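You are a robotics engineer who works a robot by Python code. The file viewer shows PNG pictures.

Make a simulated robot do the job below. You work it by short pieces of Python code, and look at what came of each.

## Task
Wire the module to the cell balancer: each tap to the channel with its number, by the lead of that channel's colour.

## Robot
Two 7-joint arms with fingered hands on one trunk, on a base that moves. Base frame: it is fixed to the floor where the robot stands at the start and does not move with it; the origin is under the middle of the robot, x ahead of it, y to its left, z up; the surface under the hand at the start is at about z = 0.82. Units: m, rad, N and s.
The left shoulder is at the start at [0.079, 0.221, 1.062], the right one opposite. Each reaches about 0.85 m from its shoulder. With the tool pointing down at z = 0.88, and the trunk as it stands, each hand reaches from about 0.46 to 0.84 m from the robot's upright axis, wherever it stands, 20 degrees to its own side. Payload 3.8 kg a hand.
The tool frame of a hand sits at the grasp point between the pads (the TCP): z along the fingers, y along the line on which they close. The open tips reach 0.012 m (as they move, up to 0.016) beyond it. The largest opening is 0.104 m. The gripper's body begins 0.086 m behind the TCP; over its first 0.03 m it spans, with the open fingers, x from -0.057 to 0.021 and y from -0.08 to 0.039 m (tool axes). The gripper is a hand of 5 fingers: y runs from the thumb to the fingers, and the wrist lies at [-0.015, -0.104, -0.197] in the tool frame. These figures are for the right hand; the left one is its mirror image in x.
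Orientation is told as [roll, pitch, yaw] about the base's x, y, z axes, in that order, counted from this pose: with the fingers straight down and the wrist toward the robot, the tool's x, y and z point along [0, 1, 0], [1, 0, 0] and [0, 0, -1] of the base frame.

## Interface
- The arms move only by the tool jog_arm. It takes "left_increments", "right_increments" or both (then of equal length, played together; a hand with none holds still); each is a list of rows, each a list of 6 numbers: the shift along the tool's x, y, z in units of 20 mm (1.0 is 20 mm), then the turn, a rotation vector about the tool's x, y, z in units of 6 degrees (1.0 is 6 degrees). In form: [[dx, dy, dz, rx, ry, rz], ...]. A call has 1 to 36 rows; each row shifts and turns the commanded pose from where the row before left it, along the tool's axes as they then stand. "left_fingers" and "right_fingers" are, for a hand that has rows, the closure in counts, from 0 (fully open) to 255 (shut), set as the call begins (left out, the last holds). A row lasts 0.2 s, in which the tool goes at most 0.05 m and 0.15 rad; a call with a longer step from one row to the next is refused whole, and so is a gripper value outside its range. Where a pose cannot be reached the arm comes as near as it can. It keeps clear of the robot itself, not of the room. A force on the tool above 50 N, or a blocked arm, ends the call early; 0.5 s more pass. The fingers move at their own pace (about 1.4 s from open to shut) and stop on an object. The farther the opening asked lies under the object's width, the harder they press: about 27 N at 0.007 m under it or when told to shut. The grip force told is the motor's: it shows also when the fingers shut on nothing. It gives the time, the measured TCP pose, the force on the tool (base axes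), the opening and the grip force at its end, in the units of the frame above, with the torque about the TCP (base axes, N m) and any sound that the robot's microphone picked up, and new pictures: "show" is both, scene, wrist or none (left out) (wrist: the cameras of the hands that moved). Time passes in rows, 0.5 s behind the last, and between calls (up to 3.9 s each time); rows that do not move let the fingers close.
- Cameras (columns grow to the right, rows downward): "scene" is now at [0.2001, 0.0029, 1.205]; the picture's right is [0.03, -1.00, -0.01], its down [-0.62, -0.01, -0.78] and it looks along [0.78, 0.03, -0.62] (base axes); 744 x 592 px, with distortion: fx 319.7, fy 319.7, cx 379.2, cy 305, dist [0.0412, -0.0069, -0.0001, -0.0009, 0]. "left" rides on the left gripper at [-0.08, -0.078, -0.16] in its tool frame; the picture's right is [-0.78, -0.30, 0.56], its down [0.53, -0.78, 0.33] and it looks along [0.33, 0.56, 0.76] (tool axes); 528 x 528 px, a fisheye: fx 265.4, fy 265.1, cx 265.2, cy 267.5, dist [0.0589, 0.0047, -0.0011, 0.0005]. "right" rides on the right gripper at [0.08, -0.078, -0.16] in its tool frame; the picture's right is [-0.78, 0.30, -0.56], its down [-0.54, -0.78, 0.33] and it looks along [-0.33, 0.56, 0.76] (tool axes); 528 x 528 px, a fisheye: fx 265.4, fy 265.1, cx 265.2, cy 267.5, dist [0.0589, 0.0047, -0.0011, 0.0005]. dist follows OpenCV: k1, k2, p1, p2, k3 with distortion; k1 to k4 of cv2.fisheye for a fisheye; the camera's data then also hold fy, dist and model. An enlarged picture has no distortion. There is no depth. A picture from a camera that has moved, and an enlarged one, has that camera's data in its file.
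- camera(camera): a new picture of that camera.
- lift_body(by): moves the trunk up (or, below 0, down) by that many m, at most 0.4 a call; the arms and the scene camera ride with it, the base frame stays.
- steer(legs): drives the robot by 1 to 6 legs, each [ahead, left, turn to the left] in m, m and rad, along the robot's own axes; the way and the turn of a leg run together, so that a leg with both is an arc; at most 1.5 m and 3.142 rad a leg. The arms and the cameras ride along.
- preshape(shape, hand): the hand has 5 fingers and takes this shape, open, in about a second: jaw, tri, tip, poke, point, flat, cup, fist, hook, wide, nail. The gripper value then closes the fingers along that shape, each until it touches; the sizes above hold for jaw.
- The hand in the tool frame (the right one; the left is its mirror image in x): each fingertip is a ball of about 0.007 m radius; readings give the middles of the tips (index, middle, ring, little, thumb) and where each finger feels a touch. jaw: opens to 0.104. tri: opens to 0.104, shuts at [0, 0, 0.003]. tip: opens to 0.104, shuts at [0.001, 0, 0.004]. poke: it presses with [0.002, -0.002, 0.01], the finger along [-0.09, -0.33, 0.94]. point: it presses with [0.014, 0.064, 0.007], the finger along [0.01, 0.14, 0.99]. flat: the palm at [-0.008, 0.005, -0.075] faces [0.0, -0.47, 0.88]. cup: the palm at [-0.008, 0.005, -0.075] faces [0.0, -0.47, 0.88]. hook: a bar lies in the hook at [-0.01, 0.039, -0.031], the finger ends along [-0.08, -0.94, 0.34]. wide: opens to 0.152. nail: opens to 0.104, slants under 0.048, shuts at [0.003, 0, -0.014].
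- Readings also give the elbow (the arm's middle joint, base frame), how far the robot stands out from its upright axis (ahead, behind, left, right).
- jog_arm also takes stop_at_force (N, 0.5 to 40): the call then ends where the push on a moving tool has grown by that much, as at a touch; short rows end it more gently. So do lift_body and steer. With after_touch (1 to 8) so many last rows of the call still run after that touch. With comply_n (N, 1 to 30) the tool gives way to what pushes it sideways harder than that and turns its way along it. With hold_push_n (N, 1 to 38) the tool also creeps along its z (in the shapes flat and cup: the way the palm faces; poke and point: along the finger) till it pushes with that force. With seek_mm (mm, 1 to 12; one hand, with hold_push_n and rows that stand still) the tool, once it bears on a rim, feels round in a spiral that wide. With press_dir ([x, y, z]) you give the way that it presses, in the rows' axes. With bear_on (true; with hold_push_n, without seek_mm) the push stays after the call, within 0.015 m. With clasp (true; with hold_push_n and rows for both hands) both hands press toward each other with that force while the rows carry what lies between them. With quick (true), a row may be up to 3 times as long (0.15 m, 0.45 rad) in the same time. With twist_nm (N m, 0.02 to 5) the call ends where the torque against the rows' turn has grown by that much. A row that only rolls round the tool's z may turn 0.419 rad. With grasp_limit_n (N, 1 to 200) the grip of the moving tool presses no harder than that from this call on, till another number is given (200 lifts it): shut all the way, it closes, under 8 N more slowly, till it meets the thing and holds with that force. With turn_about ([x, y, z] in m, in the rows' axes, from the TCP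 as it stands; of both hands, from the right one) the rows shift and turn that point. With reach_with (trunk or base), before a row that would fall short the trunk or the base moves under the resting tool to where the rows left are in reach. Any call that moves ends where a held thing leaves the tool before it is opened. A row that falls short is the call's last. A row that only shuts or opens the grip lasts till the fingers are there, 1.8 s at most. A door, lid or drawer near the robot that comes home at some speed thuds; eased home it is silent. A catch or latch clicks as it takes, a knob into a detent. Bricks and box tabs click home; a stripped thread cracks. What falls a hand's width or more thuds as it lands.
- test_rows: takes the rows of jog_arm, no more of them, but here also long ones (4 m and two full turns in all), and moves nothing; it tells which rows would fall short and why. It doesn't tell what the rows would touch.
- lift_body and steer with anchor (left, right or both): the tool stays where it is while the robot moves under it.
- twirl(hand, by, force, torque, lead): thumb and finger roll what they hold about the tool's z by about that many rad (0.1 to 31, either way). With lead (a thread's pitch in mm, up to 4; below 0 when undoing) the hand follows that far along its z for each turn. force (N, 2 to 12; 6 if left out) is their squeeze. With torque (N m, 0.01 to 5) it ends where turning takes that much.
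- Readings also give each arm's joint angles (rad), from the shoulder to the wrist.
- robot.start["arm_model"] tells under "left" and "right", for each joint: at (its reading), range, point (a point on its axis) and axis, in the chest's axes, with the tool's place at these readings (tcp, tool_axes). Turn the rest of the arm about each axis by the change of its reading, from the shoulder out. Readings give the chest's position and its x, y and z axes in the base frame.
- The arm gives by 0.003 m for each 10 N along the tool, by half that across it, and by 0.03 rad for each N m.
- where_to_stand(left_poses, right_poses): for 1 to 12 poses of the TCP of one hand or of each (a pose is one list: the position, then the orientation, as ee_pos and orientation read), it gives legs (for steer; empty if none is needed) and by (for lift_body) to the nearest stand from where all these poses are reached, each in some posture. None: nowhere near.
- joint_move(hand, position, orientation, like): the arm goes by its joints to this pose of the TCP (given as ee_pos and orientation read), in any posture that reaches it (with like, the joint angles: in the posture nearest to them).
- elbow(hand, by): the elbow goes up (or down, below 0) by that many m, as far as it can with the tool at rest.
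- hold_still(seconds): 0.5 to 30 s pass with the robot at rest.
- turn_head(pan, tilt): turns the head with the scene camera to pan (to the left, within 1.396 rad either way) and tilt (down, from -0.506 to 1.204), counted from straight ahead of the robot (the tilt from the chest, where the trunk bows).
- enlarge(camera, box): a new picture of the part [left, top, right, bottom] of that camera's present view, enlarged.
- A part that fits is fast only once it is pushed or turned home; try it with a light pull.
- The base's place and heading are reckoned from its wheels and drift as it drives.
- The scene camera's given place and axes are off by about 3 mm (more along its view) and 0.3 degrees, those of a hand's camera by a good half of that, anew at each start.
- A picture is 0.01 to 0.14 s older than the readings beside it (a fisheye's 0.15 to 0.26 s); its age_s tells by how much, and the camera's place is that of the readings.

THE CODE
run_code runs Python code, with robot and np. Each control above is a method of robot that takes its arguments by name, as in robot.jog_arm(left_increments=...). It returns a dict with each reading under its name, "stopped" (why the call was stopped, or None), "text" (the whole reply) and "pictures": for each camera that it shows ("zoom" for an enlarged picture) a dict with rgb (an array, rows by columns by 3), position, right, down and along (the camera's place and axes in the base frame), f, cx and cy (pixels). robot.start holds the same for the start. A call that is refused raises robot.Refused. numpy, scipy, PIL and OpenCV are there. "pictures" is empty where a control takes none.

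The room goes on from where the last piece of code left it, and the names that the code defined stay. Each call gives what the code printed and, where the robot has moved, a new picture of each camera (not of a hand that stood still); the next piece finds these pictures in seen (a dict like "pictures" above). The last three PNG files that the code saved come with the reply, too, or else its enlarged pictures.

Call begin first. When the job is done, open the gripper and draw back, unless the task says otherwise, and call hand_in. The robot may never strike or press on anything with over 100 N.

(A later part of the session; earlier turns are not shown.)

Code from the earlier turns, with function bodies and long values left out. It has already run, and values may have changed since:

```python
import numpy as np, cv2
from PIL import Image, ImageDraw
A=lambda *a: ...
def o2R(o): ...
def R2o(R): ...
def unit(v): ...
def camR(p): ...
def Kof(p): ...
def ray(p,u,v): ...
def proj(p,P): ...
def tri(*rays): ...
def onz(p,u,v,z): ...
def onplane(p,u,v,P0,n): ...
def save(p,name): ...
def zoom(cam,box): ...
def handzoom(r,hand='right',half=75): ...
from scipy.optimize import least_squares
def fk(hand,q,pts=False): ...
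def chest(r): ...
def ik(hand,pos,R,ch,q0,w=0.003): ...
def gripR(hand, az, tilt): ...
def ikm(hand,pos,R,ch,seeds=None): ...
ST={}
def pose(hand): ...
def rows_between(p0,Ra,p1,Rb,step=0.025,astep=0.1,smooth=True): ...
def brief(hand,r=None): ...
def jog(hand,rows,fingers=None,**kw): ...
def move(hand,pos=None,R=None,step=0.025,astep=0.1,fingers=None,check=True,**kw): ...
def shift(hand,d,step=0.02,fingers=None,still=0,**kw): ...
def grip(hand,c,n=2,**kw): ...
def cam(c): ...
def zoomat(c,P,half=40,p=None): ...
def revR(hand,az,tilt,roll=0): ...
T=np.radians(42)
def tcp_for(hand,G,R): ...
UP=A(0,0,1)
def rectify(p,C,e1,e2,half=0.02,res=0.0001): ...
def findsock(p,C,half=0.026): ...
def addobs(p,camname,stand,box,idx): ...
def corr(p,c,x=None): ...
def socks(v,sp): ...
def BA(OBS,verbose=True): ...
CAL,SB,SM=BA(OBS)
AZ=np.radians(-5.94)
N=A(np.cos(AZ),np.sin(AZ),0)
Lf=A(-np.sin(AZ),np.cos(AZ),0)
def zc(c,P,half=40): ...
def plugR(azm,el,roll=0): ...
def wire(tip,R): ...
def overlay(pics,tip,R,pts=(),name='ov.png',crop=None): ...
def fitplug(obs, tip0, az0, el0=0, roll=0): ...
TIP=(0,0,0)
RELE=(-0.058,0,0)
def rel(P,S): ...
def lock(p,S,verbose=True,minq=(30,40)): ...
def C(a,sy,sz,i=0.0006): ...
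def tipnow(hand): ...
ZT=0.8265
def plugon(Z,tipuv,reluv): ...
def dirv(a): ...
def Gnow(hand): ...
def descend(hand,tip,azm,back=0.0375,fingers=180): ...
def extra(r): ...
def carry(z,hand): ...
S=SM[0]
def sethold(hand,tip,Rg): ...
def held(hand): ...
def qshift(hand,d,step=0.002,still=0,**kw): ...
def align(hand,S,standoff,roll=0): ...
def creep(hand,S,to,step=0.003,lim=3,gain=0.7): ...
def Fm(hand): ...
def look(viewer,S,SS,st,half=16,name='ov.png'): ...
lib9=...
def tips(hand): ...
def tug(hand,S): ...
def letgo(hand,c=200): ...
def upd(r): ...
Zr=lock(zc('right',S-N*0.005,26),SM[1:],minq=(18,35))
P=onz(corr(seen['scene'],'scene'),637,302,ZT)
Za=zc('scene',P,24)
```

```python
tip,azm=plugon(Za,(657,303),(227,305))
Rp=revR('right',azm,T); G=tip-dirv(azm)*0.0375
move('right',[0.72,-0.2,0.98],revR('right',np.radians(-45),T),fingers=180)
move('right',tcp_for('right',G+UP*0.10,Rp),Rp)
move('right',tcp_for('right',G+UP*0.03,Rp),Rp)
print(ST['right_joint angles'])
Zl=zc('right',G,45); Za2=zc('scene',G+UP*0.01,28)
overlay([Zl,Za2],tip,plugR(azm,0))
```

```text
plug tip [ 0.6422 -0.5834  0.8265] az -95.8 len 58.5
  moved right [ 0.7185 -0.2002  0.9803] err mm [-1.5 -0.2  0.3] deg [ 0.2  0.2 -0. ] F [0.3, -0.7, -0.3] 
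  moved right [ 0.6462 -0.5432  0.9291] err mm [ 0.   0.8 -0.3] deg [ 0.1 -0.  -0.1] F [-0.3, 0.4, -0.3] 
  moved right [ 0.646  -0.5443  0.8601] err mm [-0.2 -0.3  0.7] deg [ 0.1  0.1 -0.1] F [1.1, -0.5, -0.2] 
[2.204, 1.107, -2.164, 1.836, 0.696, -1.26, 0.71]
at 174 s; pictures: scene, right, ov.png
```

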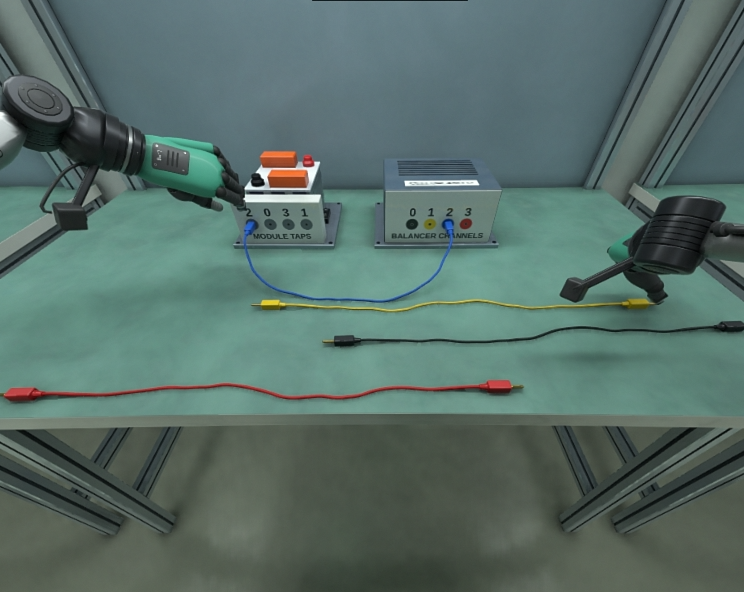

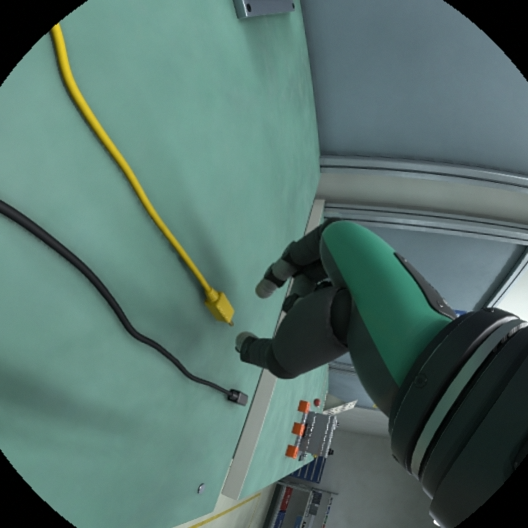

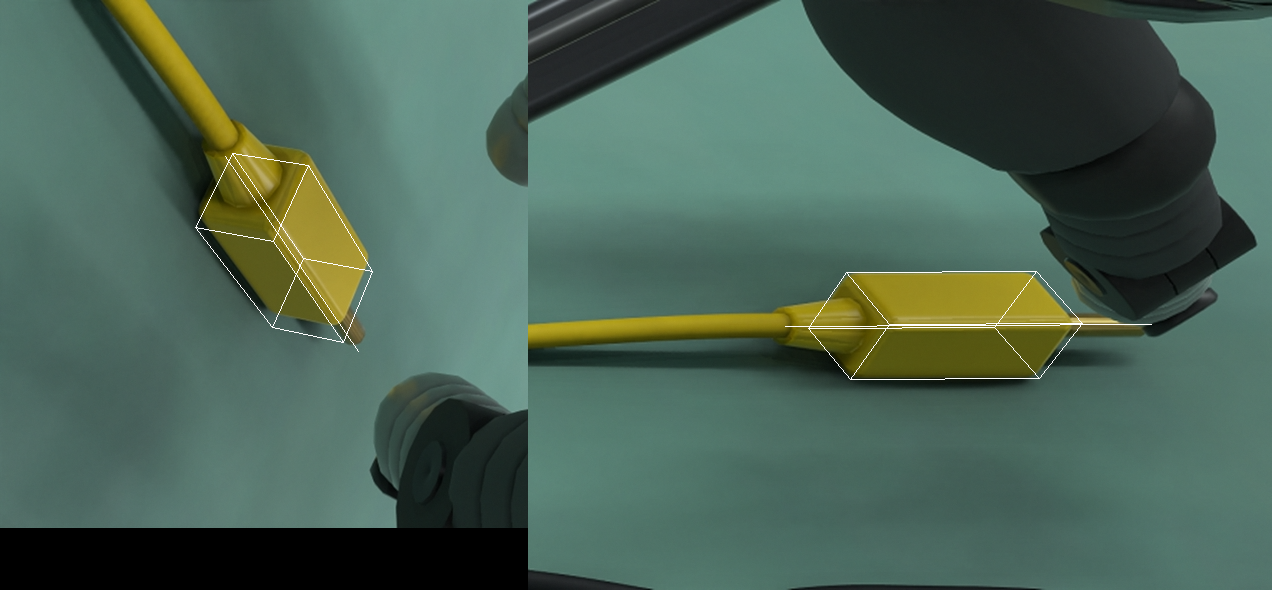

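```python
def pick(hand,tip,azm,back=0.038,fingers=180,lim=10):
    G=descend(hand,tip,azm,back,fingers)
    Z0=zc(hand,pose(hand)[0],45)
    qshift(hand,UP*0.0008)
    jog(hand,[[0]*6]*6,255,grasp_limit_n=lim); print('grip',tips(hand),ST[hand+'_opening'],Fm(hand))
    Z1=zc(hand,pose(hand)[0],45)
    qshift(hand,UP*0.016,step=0.004)
    qshift(hand,UP*0.045-dirv(azm)*0.012,step=0.01,still=2); print('lifted',tips(hand),ST[hand+'_opening'],Fm(hand))
    Z2=zc(hand,pose(hand)[0],45); Za=zc('scene',Gnow(hand),22)
    overlay([Z0,Z1,Z2],None,None,name='a.png'); save(Za,'b.png'); return Z2,Za
tip=tip+A(0.001,0.001,0)
Zw,Zside=pick('right',tip,azm)
```

```text
moved right [ 0.6473 -0.5426  0.8443] err mm [ 0.1 -0.1  0.9] deg [-0.5  0.1 -0.1] F [0.5, 0.0, 0.7] 
right pos [0.6473, -0.5434, 0.8383] o [-0.74, 0.001, -0.103] F [-0.7, -0.5, 0.2] T [0.0, -0.01, -0.01] open 0.0312 grip 0.0 stop None
  >> stopped in row 7 (right hand): the force on the tool changed by as much as was asked; the commanded pose now lies on the row's line, as far along as the tool got | STOP stopped in row 7 (right hand): the force on the tool changed by as much as was asked; the commanded pose now lies on the row's line, as far along as the tool got
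right pos [0.6483, -0.542, 0.8323] o [-0.742, 0.0, -0.102] F [0.5, 0.2, 0.2] T [0.03, 0.02, -0.04] open 0.0293 grip 0.1 stop stopped in row 7 (right hand): the force on the tool changed by as much as was asked; the commanded pose now lies on the row's line, as far along as the tool got
G off: along -0.5 left 1.0 z 0.8293760679755983
grip ([0.0014, 0.011, 0.0038], [0.0009, -0.0128, 0.0032], 4.6) 0.0088 [ 0.1 -0.   0.1]
lifted ([0.0014, 0.011, 0.0038], [0.0004, -0.0128, 0.003], 4.2) 0.0085 [-0.1  0.3  0.3]
at 183 s; pictures: scene, right, a.png, b.png
```

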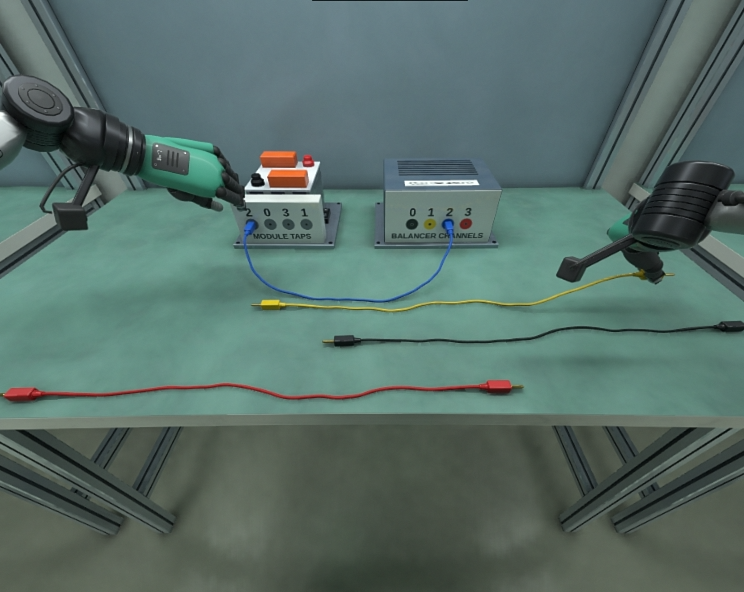

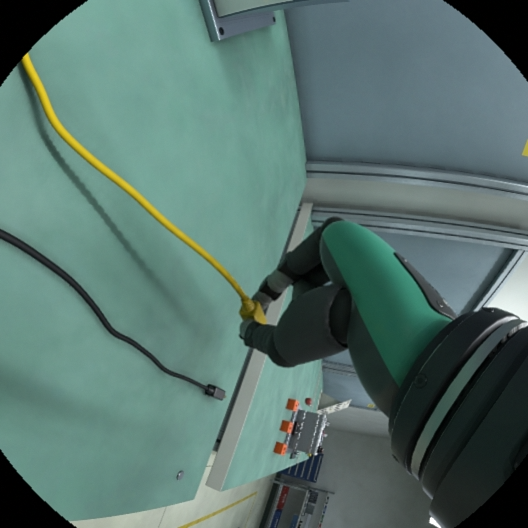

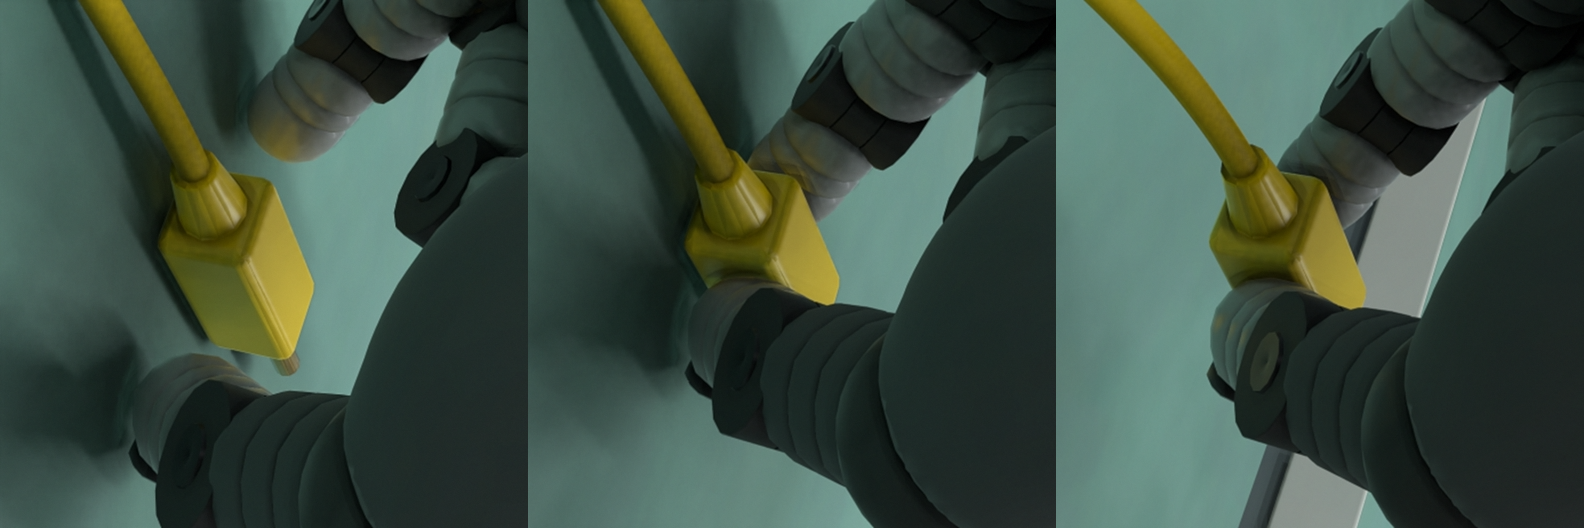

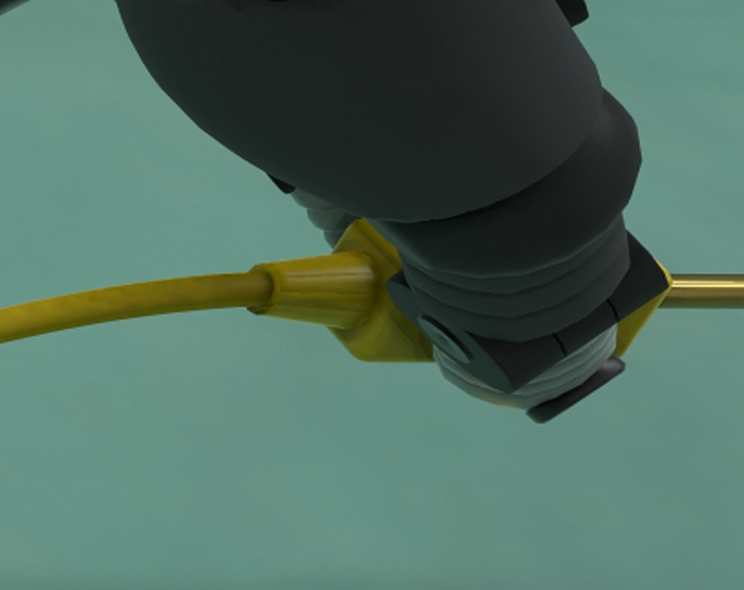

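```python
def viewer(hand,S,fwd=-0.10,side=0.23,z=0.935,da=26):
    s=1 if hand=='left' else -1
    P=S+N*fwd+Lf*side*s; P[2]=z
    move(hand,P,revR(hand,AZ+np.radians(da)*s,T))
jog('right',[[0]*6]*2,255,grasp_limit_n=16); print(tips('right'))
S=SB[1]
viewer('left',S)
Rm=revR('right',np.radians(-45),T)
move('right',tcp_for('right',A(0.745,-0.38,0.93),Rm),Rm,step=0.015,astep=0.07); print(tips('right'))
save(cam('scene'),'a.png')
Ri=revR('right',AZ,T,np.radians(15))
move('right',tcp_for('right',S-N*0.065+UP*0.04,Ri),Ri,step=0.012,astep=0.07); print(tips('right'),ST['right_joint angles'])
```

```text
([0.0011, 0.0106, 0.0036], [0.0004, -0.0128, 0.003], 7.5)
  moved left [ 0.7857 -0.007   0.9361] err mm [-1.7 -1.1  1.1] deg [ 0.3  0.  -0. ] F [-0.4, -0.3, -0.4] 
  moved right [ 0.7421 -0.3795  0.9339] err mm [-1.4 -1.   1. ] deg [ 0.  -0.4  0.2] F [-0.4, -0.6, -0.6] 
([0.0011, 0.0106, 0.0036], [0.0004, -0.0128, 0.003], 7.3)
  moved right [ 0.7997 -0.2365  0.9198] err mm [3.3 0.8 1.5] deg [ 0.1  0.1 -0. ] F [-0.2, -0.5, 0.8] 
([0.0011, 0.0106, 0.0036], [0.0004, -0.0128, 0.003], 6.8) [2.068, 0.567, -1.874, 1.34, 1.77, -0.712, -1.161]
at 195 s; pictures: scene, right, left, a.png
```

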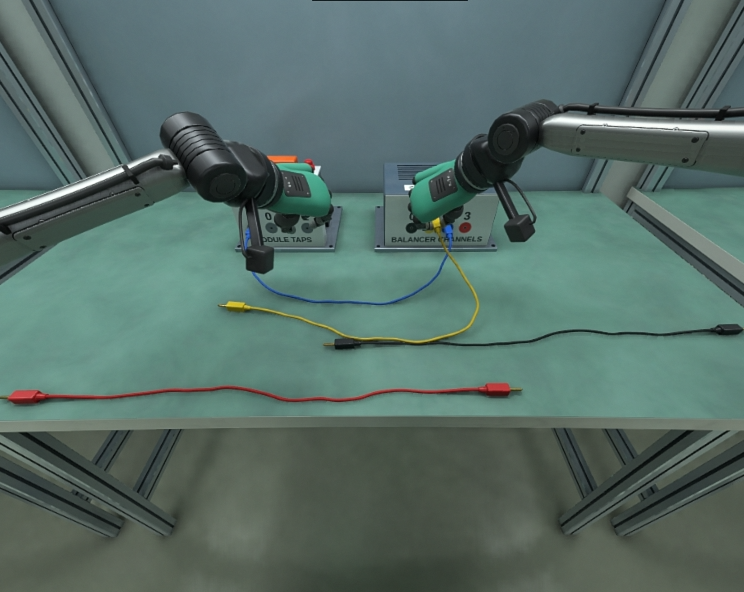

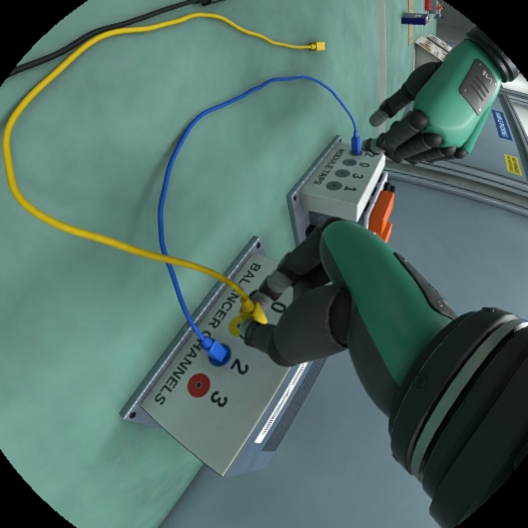

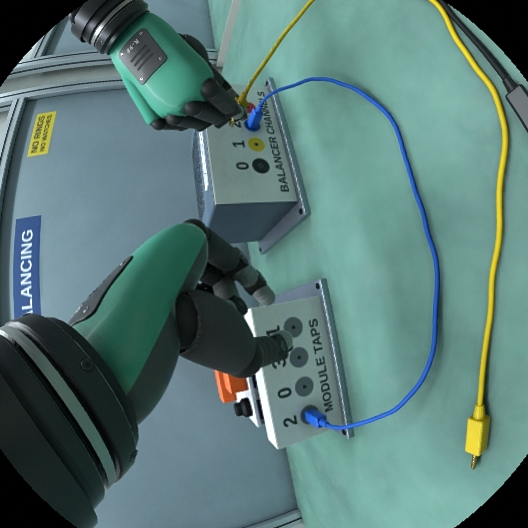

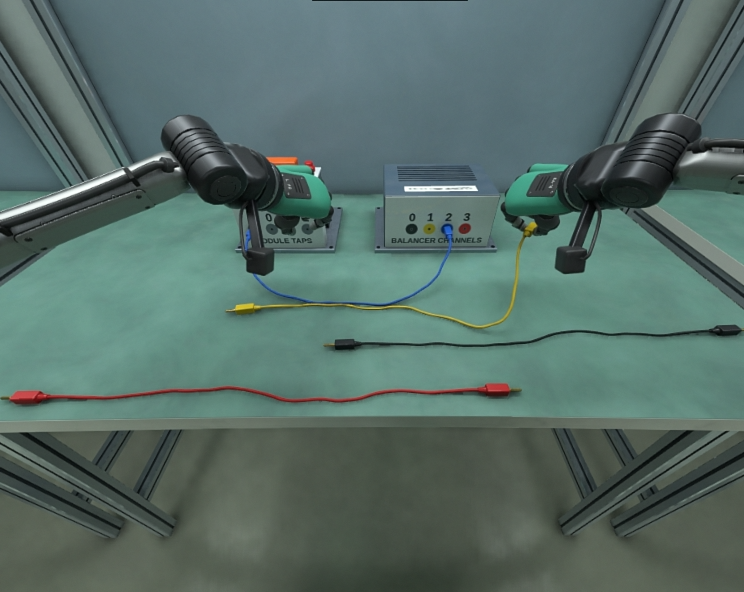

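```python
def views(hand,S,SS):
    o='left' if hand=='right' else 'right'; p,R=pose(hand)
    Zv=lock(zc(o,S-N*0.033,28),SS,minq=(18,35)); Zw=lock(zc(hand,p,45),SS); Za=lock(zc('scene',p+N*0.02,26),SS)
    return Zv,Zw,Za
move('right',tcp_for('right',S-N*0.056+UP*0.003,Ri),Ri,step=0.008,stop_at_force=4); print(tips('right'))
Zv,Zw,Za=views('right',S,SB[[0,1,3]])
```

```text
moved right [ 0.8032 -0.2387  0.882 ] err mm [-2.1 -0.5  0.7] deg [ 0.1 -0.1 -0.1] F [0.2, 0.0, 0.2] 
([0.0011, 0.0106, 0.0036], [0.0004, -0.0128, 0.003], 7.6)
lock 1 [ 0.3 -0.4 -0.2  1.7  1.1  0.6]
lock: no socket
lock: no socket
at 197 s; pictures: scene, right, 316_zoom.png, 318_zoom.png, 320_zoom.png
```

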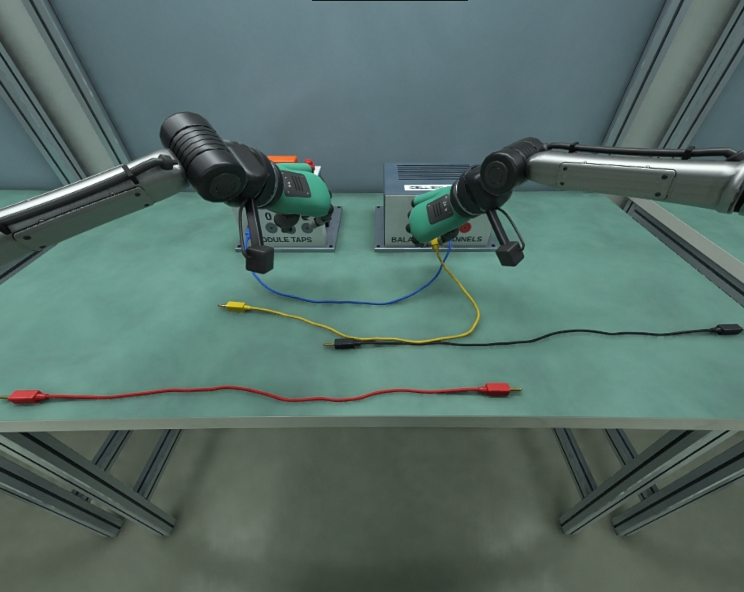

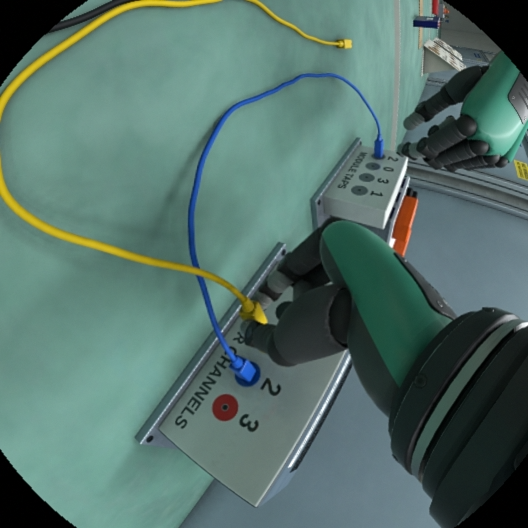

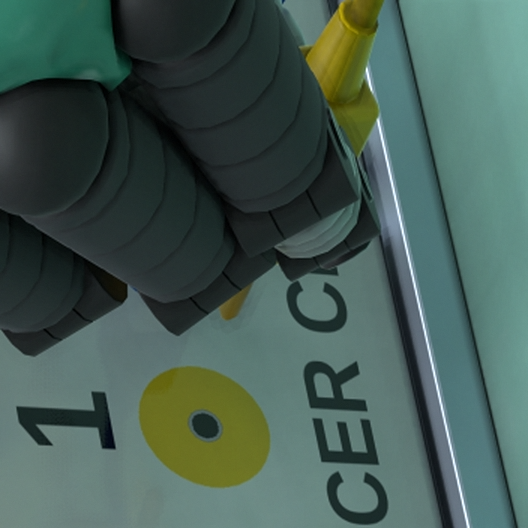

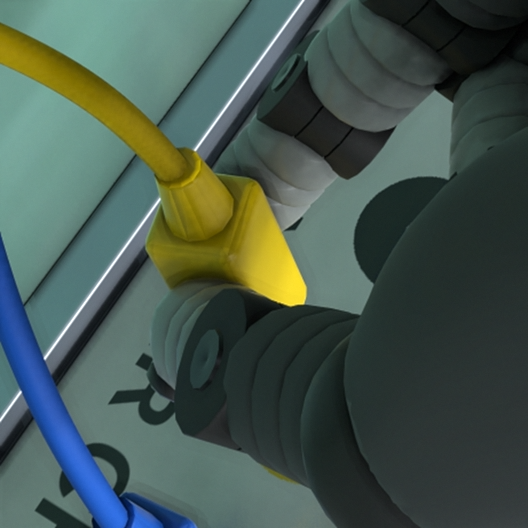

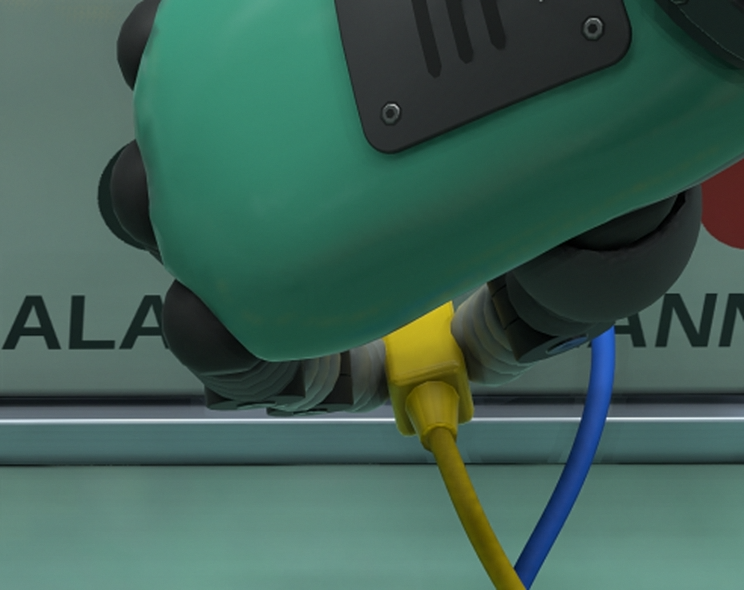

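```python
obs1=[(Zv,TIP,(228,316)),(Zv,RELE,(359,15)),(Zw,RELE,(180,167)),(Za,RELE,(438,437)),(Zw,C('R',-1,1),(234,257)),(Zw,C('F',1,1),(304,292)),(Zw,C('R',1,1),(259,182)),(Zw,C('R',-1,-1),(149,247))]
tip,Rg=fitplug(obs1,S-N*0.018,AZ,roll=np.radians(-15)); print(rel(tip,S))
def viewer(hand,S,fwd=-0.075,side=0.225,z=0.92,da=14,tilt=54):
    s=1 if hand=='left' else -1
    P=S+N*fwd+Lf*side*s; P[2]=z
    move(hand,P,revR(hand,AZ+np.radians(da)*s,np.radians(tilt)))
viewer('left',S)
Zv2=lock(zc('left',S-N*0.033,30),SB[[0,1]],minq=(18,35))
overlay([Zv2,Zw],None,None,[S,tip,tip+Rg@A(*RELE)])
```

```text
fit tip [ 0.8415 -0.247   0.8776] az -6.6 el 1.3 res [-4.5  0.2 -7.4  2.6 -0.6 -1.4  3.3 -8.9 -6.8 -1.9 -1.5 -2.1 -4.2 -0.6 -0.1 -6. ]
[-21.3  -4.3   2.1]
  moved left [ 0.8121 -0.0134  0.9193] err mm [ 0.3  0.  -0.7] deg [-0.2  0.1  0.3] F [0.3, -1.1, -0.5] 
lock 1 [-0.6 -0.8 -0.4  3.9 -2.4 -0.8]
at 199 s; pictures: scene, left, ov.png
```

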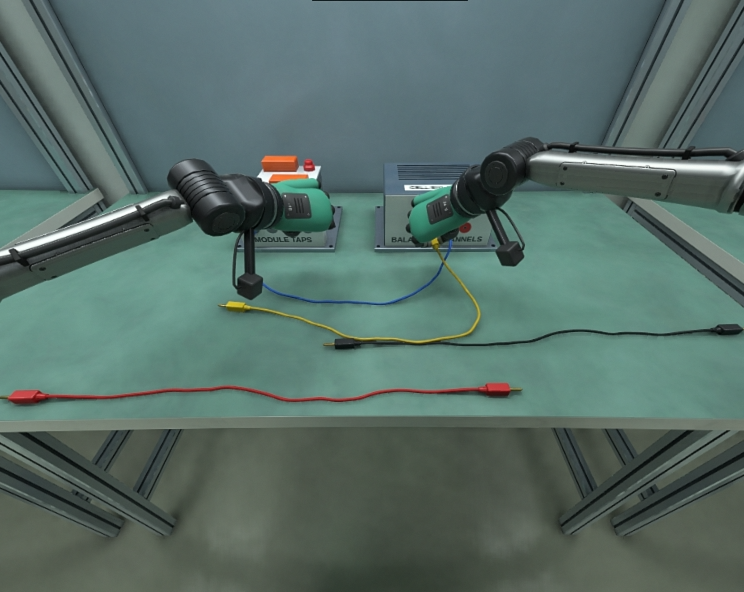

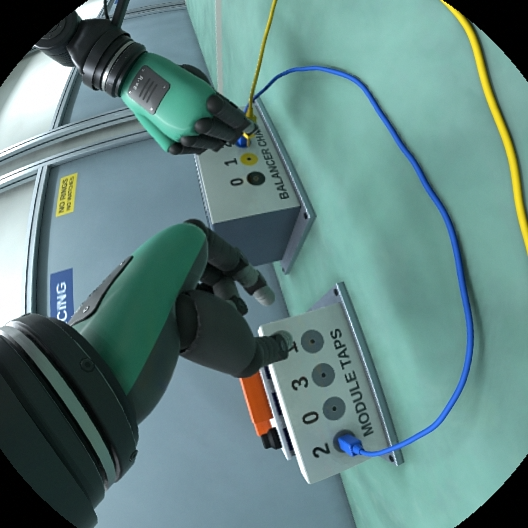

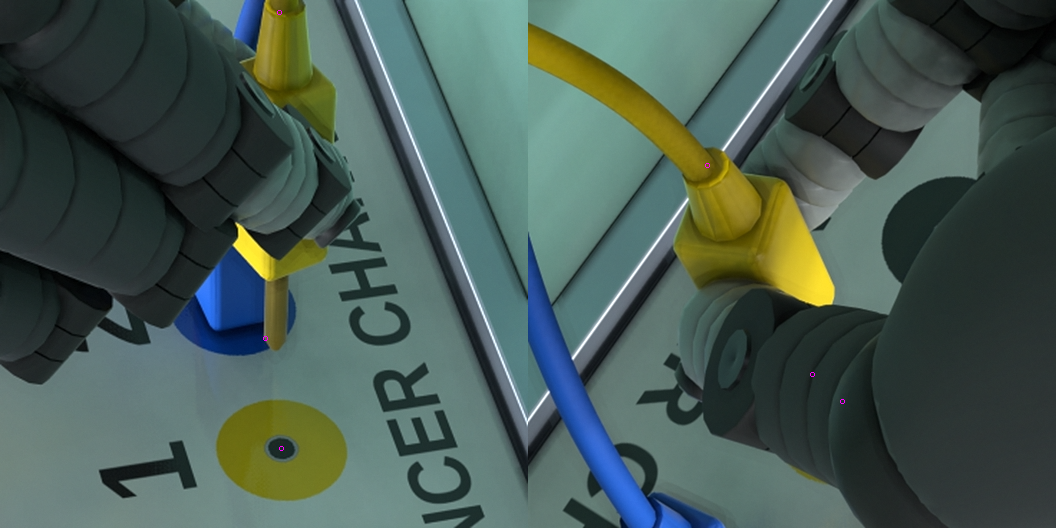

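```python
FREE={'B':[0,1,3],'M':[1,2,3]}
def freesocks(): return np.vstack([SB[FREE['B']],SM[FREE['M']]]) if FREE['M'] else SB[FREE['B']]
def lockcam(c,socks=None):
    p=cam(c); pc=corr(p,c); ob=[]; H,W=p['rgb'].shape[:2]
    for P in (freesocks() if socks is None else socks):
        u,v=proj(pc,P); d=np.linalg.norm(P-pc['position']); h=max(16,0.032/d*p['f'])
        if not(h*1.3<u<W-h*1.3 and h<v<H-h): continue
        z=corr(zoomat(c,P,h,p),c); uv,a,b=findsock(z,P); e=np.linalg.norm(uv-proj(z,P))/z['f']*d
        if a>18 and b>45 and e<0.004: ob.append((z,P,uv,d))
    if not ob: print('lockcam',c,'none'); return np.zeros(6)
    f=lambda x: np.r_[np.ravel([(proj(corr(z,None,x),P)-uv)/z['f']*d for z,P,uv,d in ob])/0.00015,x/A(.0007,.0007,.0007,.002,.002,.002)]
    s=least_squares(f,np.zeros(6),x_scale=.001); print('lockcam',c,len(ob),(s.x*1000).round(1),'res',np.abs(s.fun[:-6]).max().round(1)); return s.x
def zl(c,P,half,x=None):
    x=lockcam(c) if x is None else x
    return corr(zc(c,P,half),None,x)
def views(hand,S,name=True):
    o='left' if hand=='right' else 'right'; p,R=pose(hand)
    Zv=zl(o,(S+p-N*0.025)/2,32); Zw=zl(hand,p,45); Za=zl('scene',p+N*0.005,22)
    save(Zv,'v.png'); save(Zw,'w.png'); save(Za,'s.png'); return Zv,Zw,Za
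Zv2,Zw,Za=views('right',S)
```

```text
lockcam left 5 [-0.7 -1.2 -1.3  2.  -1.6 -1.5] res 0.9
lockcam right 4 [-0.6 -0.8  0.1  2.  -0.2  1.3] res 0.2
lockcam scene 1 [-0.1  0.   0.  -0.1 -0.3 -0.1] res 0.0
at 199 s; pictures: v.png, w.png, s.png
```

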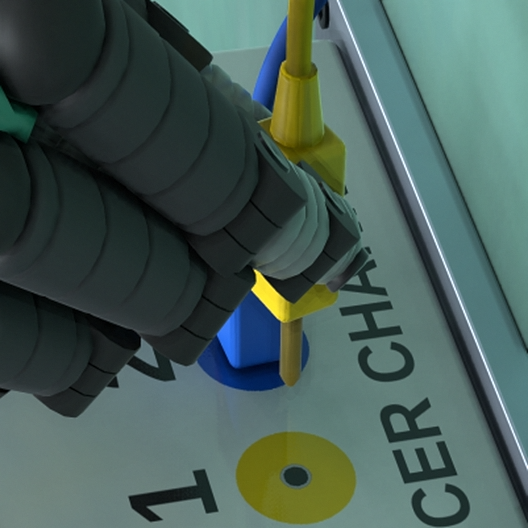

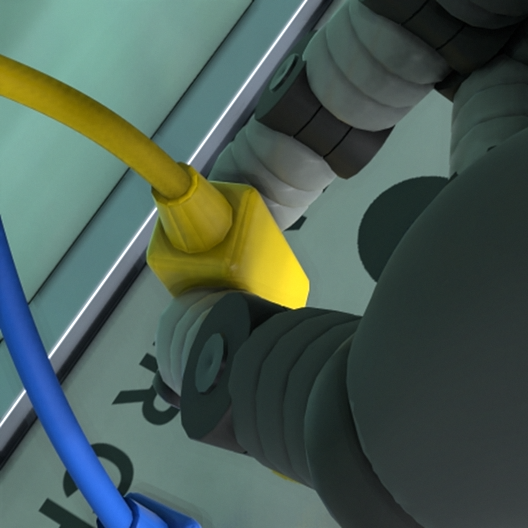

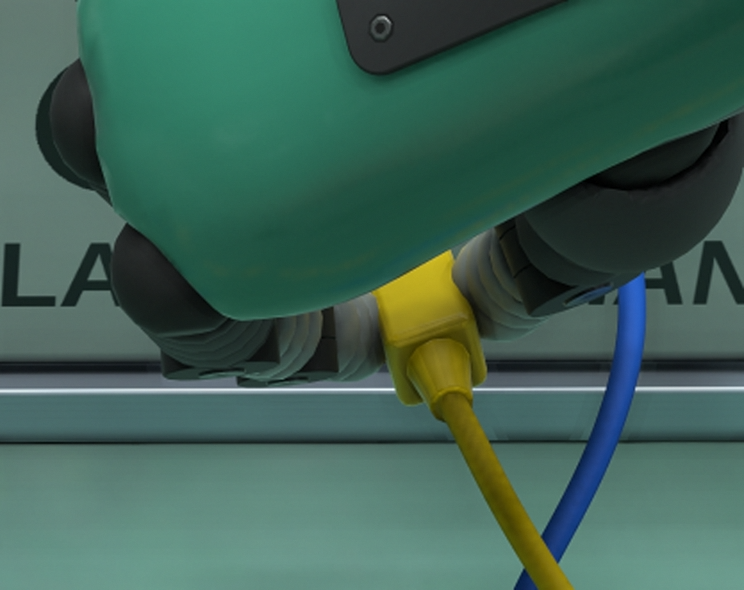

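```python
obs1=[(Zv2,TIP,(290,386)),(Zv2,RELE,(298,69)),(Zw,RELE,(175,186)),(Za,RELE,(451,406)),(Zw,C('R',-1,1),(232,266)),(Zw,C('F',1,1),(308,292)),(Zw,C('R',1,1),(253,187)),(Zw,C('R',-1,-1),(149,258))]
tip,Rg=fitplug(obs1,S-N*0.018,AZ,roll=np.radians(-12)); print(rel(tip,S))
ims=[Zw]
for i in range(2):
    upd(robot.hold_still(seconds=2)); print(tips('right')); ims.append(zc('right',pose('right')[0],45))
overlay(ims,None,None,[tip+Rg@A(*RELE)])
```

```text
fit tip [ 0.8416 -0.2442  0.877 ] az -2.5 el 1.0 res [-2.  -0.1 -3.1  2.7  0.1 -3.9  0.6 -3.4 -7.8  3.2  1.5 -3.3  1.4  5.9 -1.  -6.6]
[-21.4  -1.4   1.6]
([0.0011, 0.0106, 0.0036], [0.0001, -0.013, 0.0034], 7.5)
([0.0011, 0.0106, 0.0036], [0.0011, -0.0128, 0.0032], 7.3)
at 203 s; pictures: scene, ov.png
```

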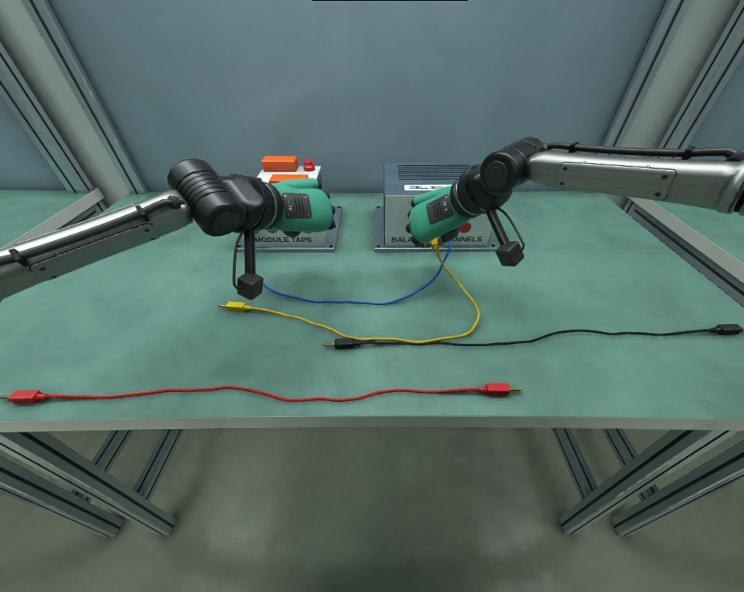

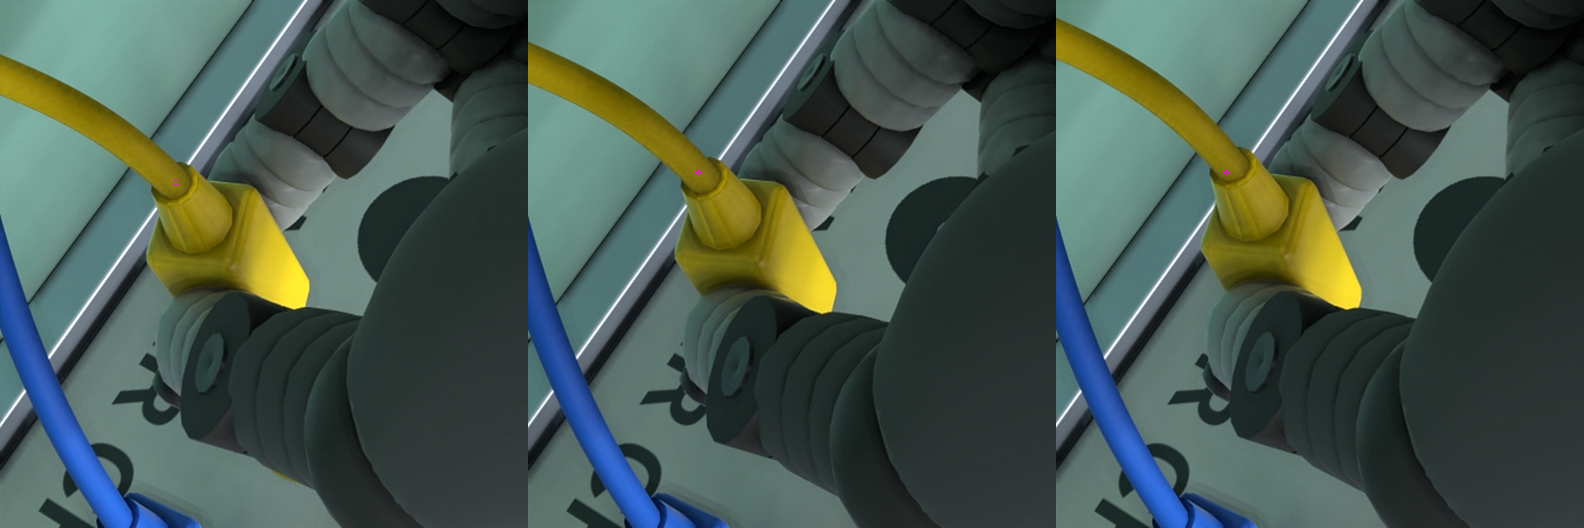

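```python
BOX={}
def wrist(hand):
    if hand not in BOX:
        p=cam(hand); u,v=proj(p,pose(hand)[0]); BOX[hand]=[int(round(b)) for b in (u-45,v-45,u+45,v+45)]
    return zoom(hand,BOX[hand])
def track(ref,im,uv,w=28,s=40):
    u,v=uv; t=ref[v-w:v+w,u-w:u+w]; reg=im[v-w-s:v+w+s,u-w-s:u+w+s]
    m=cv2.matchTemplate(reg,t,cv2.TM_CCOEFF_NORMED); j,i=np.unravel_index(m.argmax(),m.shape); return (int(i-s),int(j-s)),round(float(m.max()),2)
ref=wrist('right')['rgb']
for lim in [16,24]:
  jog('right',[[0]*6],255,grasp_limit_n=lim)
  for i in range(10):
    upd(robot.hold_still(seconds=0.7)); im=wrist('right')['rgb']
    print(lim,ST['clock'],track(ref,im,(183,175)),track(ref,im,(205,360)),track(ref,im,(285,80)),ST['right_grip_force'])
save(im,'a.png')
```

```text
16 203.5 ((0, 0), 1.0) ((0, 0), 1.0) ((0, 0), 1.0) 7.4
16 204.2 ((0, 0), 1.0) ((0, 0), 1.0) ((0, 0), 1.0) 7.6
16 204.9 ((0, 0), 1.0) ((0, 0), 1.0) ((0, 0), 1.0) 7.3
16 205.6 ((0, 0), 1.0) ((0, 0), 1.0) ((0, 0), 1.0) 7.2
16 206.3 ((0, 0), 1.0) ((0, 0), 1.0) ((0, 0), 1.0) 7.2
16 207.0 ((0, 0), 1.0) ((0, 0), 1.0) ((0, 0), 1.0) 6.9
16 207.7 ((0, 0), 1.0) ((0, 0), 1.0) ((0, 0), 1.0) 7.4
16 208.4 ((0, 0), 1.0) ((0, 0), 1.0) ((0, 0), 1.0) 7.2
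16 209.1 ((0, 0), 1.0) ((0, 0), 1.0) ((0, 0), 1.0) 7.5
16 209.8 ((0, 0), 1.0) ((0, 0), 1.0) ((0, 0), 1.0) 6.9
24 211.2 ((-1, 15), 0.75) ((5, 2), 0.98) ((2, -2), 0.96) 10.7
24 211.9 ((-4, 7), 0.83) ((2, 1), 0.99) ((2, -2), 0.96) 10.4
24 212.6 ((-4, 7), 0.83) ((2, 0), 0.99) ((2, -2), 0.97) 10.6
24 213.3 ((-4, 7), 0.84) ((2, 0), 0.99) ((2, -2), 0.97) 10.7
24 214.0 ((-4, 7), 0.84) ((2, 0), 0.99) ((2, -2), 0.97) 10.9
24 214.7 ((-4, 7), 0.84) ((2, 0), 0.99) ((2, -2), 0.97) 10.3
24 215.4 ((-4, 7), 0.84) ((2, 0), 0.99) ((2, -2), 0.97) 10.8
24 216.1 ((-4, 7), 0.84) ((2, 0), 0.99) ((2, -2), 0.97) 10.6
24 216.8 ((-4, 7), 0.83) ((2, 0), 0.99) ((2, -2), 0.97) 10.8
24 217.5 ((-4, 7), 0.84) ((2, 0), 0.99) ((2, -2), 0.97) 11.2
at 218 s; pictures: scene, a.png
```

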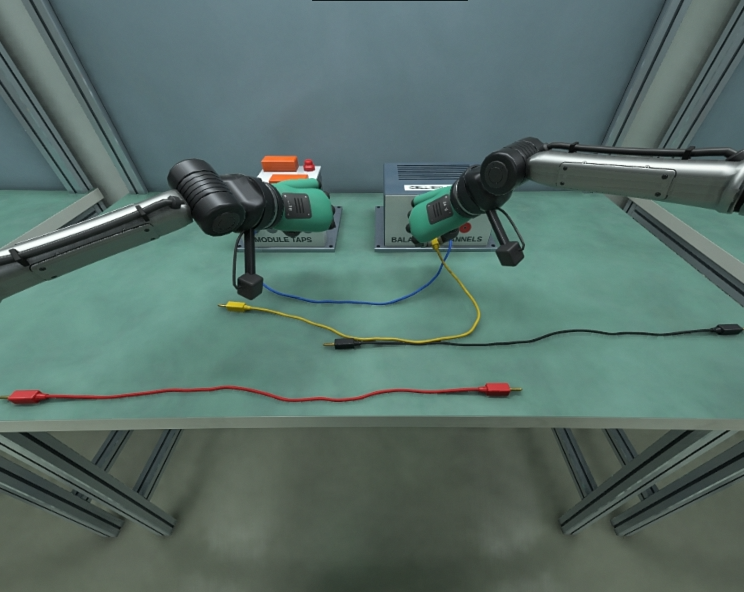

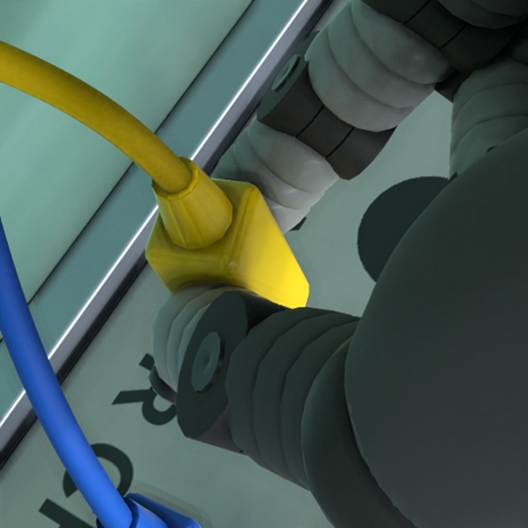

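```python
Zv2,Zw,Za=views('right',S); ref=wrist('right')['rgb']
```

```text
lockcam left 5 [-0.6 -0.8 -0.4  2.8 -1.1  1.2] res 0.2
lockcam right 4 [-0.5 -0.7  0.   2.  -0.1  1.1] res 0.2
lockcam scene 1 [-0.1  0.   0.  -0.1 -0.3 -0.1] res 0.0
at 218 s; pictures: v.png, w.png, s.png
```

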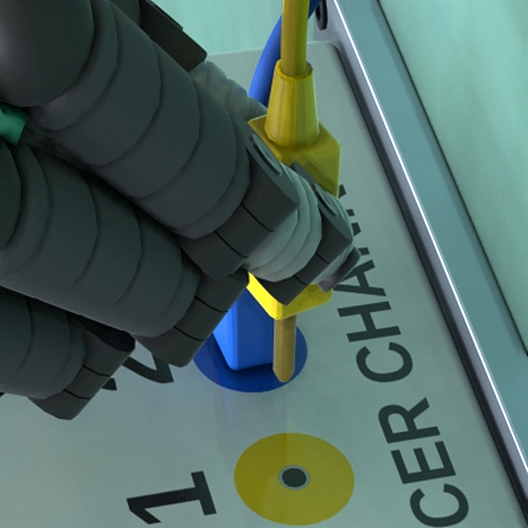

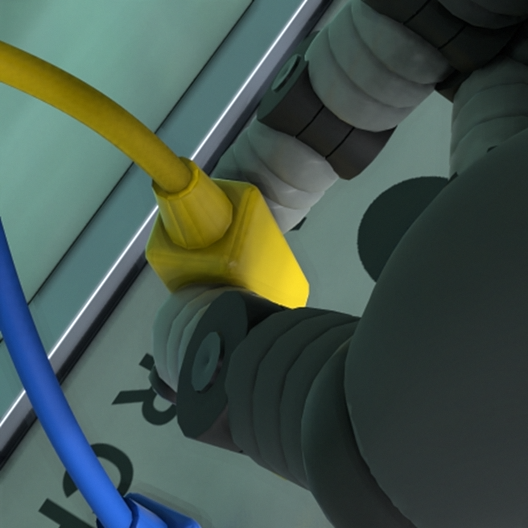

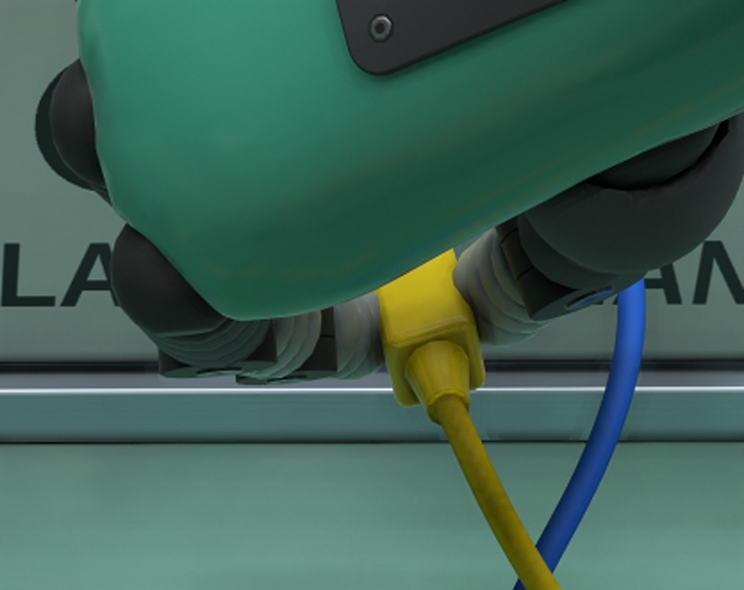

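```python
obs1=[(Zv2,TIP,(283,381)),(Zv2,RELE,(293,68)),(Zw,RELE,(175,180)),(Za,RELE,(448,408))]
tip,Rg=fitplug(obs1,S-N*0.018,AZ,roll=np.radians(-12)); print(rel(tip,S))
sethold('right',tip,Rg)
def look(viewer,S,st,half=24,name='ov.png'):
    z=zl(viewer,S-N*0.012,half); u,v=proj(z,S-N*0.002); k=4; w=66
    u0=int(round(u))-w; v0=int(round(v))-w
    crop=np.array(Image.fromarray(z['rgb']).crop((u0,v0,u0+2*w,v0+2*w)).resize((2*w*k,2*w*k),Image.BICUBIC)).astype(np.float32)
    crop=np.clip((crop/max(np.percentile(crop,99),1))**0.8*255,0,255).astype(np.uint8)
    q=dict(z); q['rgb']=crop; q['f']=z['f']*k; q['cx']=(z['cx']-u0+0.5)*k-0.5; q['cy']=(z['cy']-v0+0.5)*k-0.5
    overlay([q,z],None,None,[S,S-N*st,S-N*0.012],name=name)
    print('hole',proj(q,S).round(0),'on-axis at standoff',proj(q,S-N*st).round(0),'per mm fwd,left,up',((proj(q,[S+N*0.001,S+Lf*0.001,S+UP*0.001])-proj(q,S))).round(1).tolist())
    return q
align('right',S,0.012)
for i in range(2):
    qshift('right',N*0.004,step=0.001,stop_at_force=2.5); print(rel(held('right')[0],S),track(ref,wrist('right')['rgb'],(180,185)))
Q=look('left',S,0.004)
```

```text
fit tip [ 0.8409 -0.245   0.8774] az -3.6 el 1.5 res [ 0.  -0.   0.6  0.7 -0.9 -2.2  1.9 -2.4]
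[-22.   -2.3   2. ]
  moved right [ 0.8135 -0.2351  0.8804] err mm [-0.3  0.9 -0.8] deg [-0.1  0.3  0.1] F [-1.4, 0.3, -0.2] 
tip [-12.4   0.9  -1. ] axis off deg [ 0.1 -0.3]
[-7.5 -1.2 -2.8] ((0, -1), 0.72)
[-4.7 -1.  -2.5] ((1, -14), 0.73)
lockcam left 5 [-0.6 -0.8 -0.4  2.8 -1.1  1.2] res 0.2
hole [266. 300.] on-axis at standoff [268. 228.] per mm fwd,left,up [[-0.5, 17.6], [6.0, 17.3], [-22.2, 3.6]]
at 222 s; pictures: scene, right, ov.png
```

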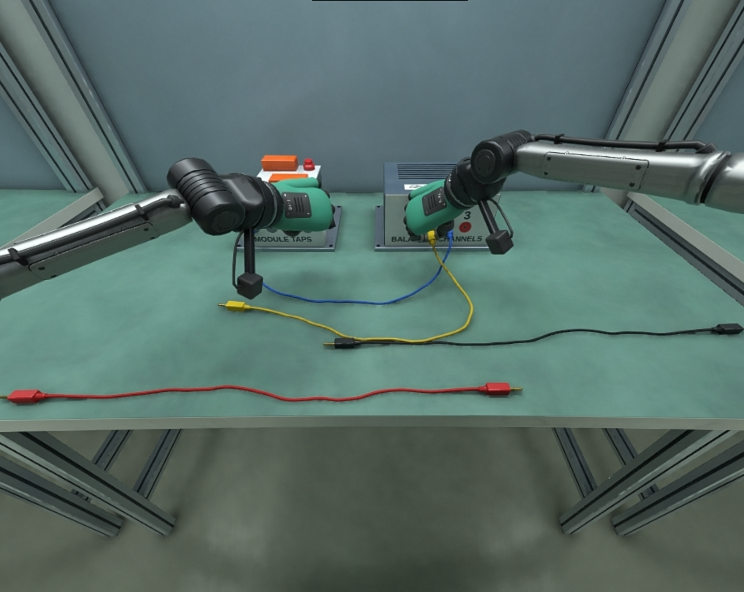

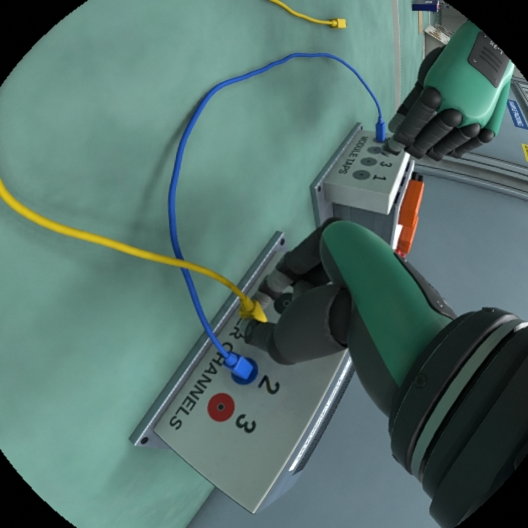

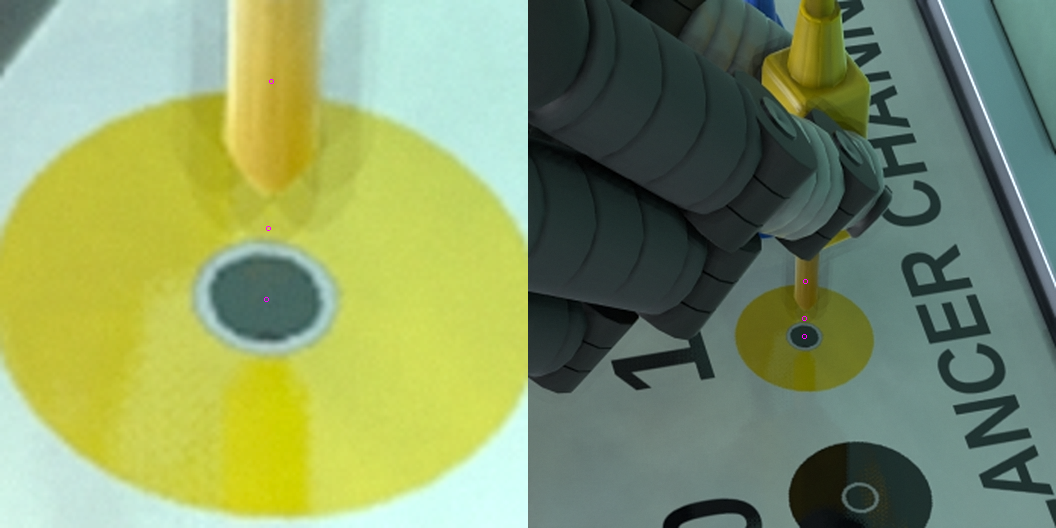

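```python
qshift('right',N*0.0025+Lf*0.0016+UP*0.0005,step=0.001,stop_at_force=2.5,still=2); print(rel(held('right')[0],S),track(ref,wrist('right')['rgb'],(180,185)))
Q=look('left',S,0.002)
```

```text
[-1.8  2.6 -1.6] ((-1, -16), 0.8)
lockcam left 5 [-0.6 -0.8 -0.5  2.9 -1.2  1.3] res 0.3
hole [266. 300.] on-axis at standoff [266. 265.] per mm fwd,left,up [[-0.5, 17.6], [6.0, 17.3], [-22.2, 3.6]]
at 224 s; pictures: scene, right, ov.png
```

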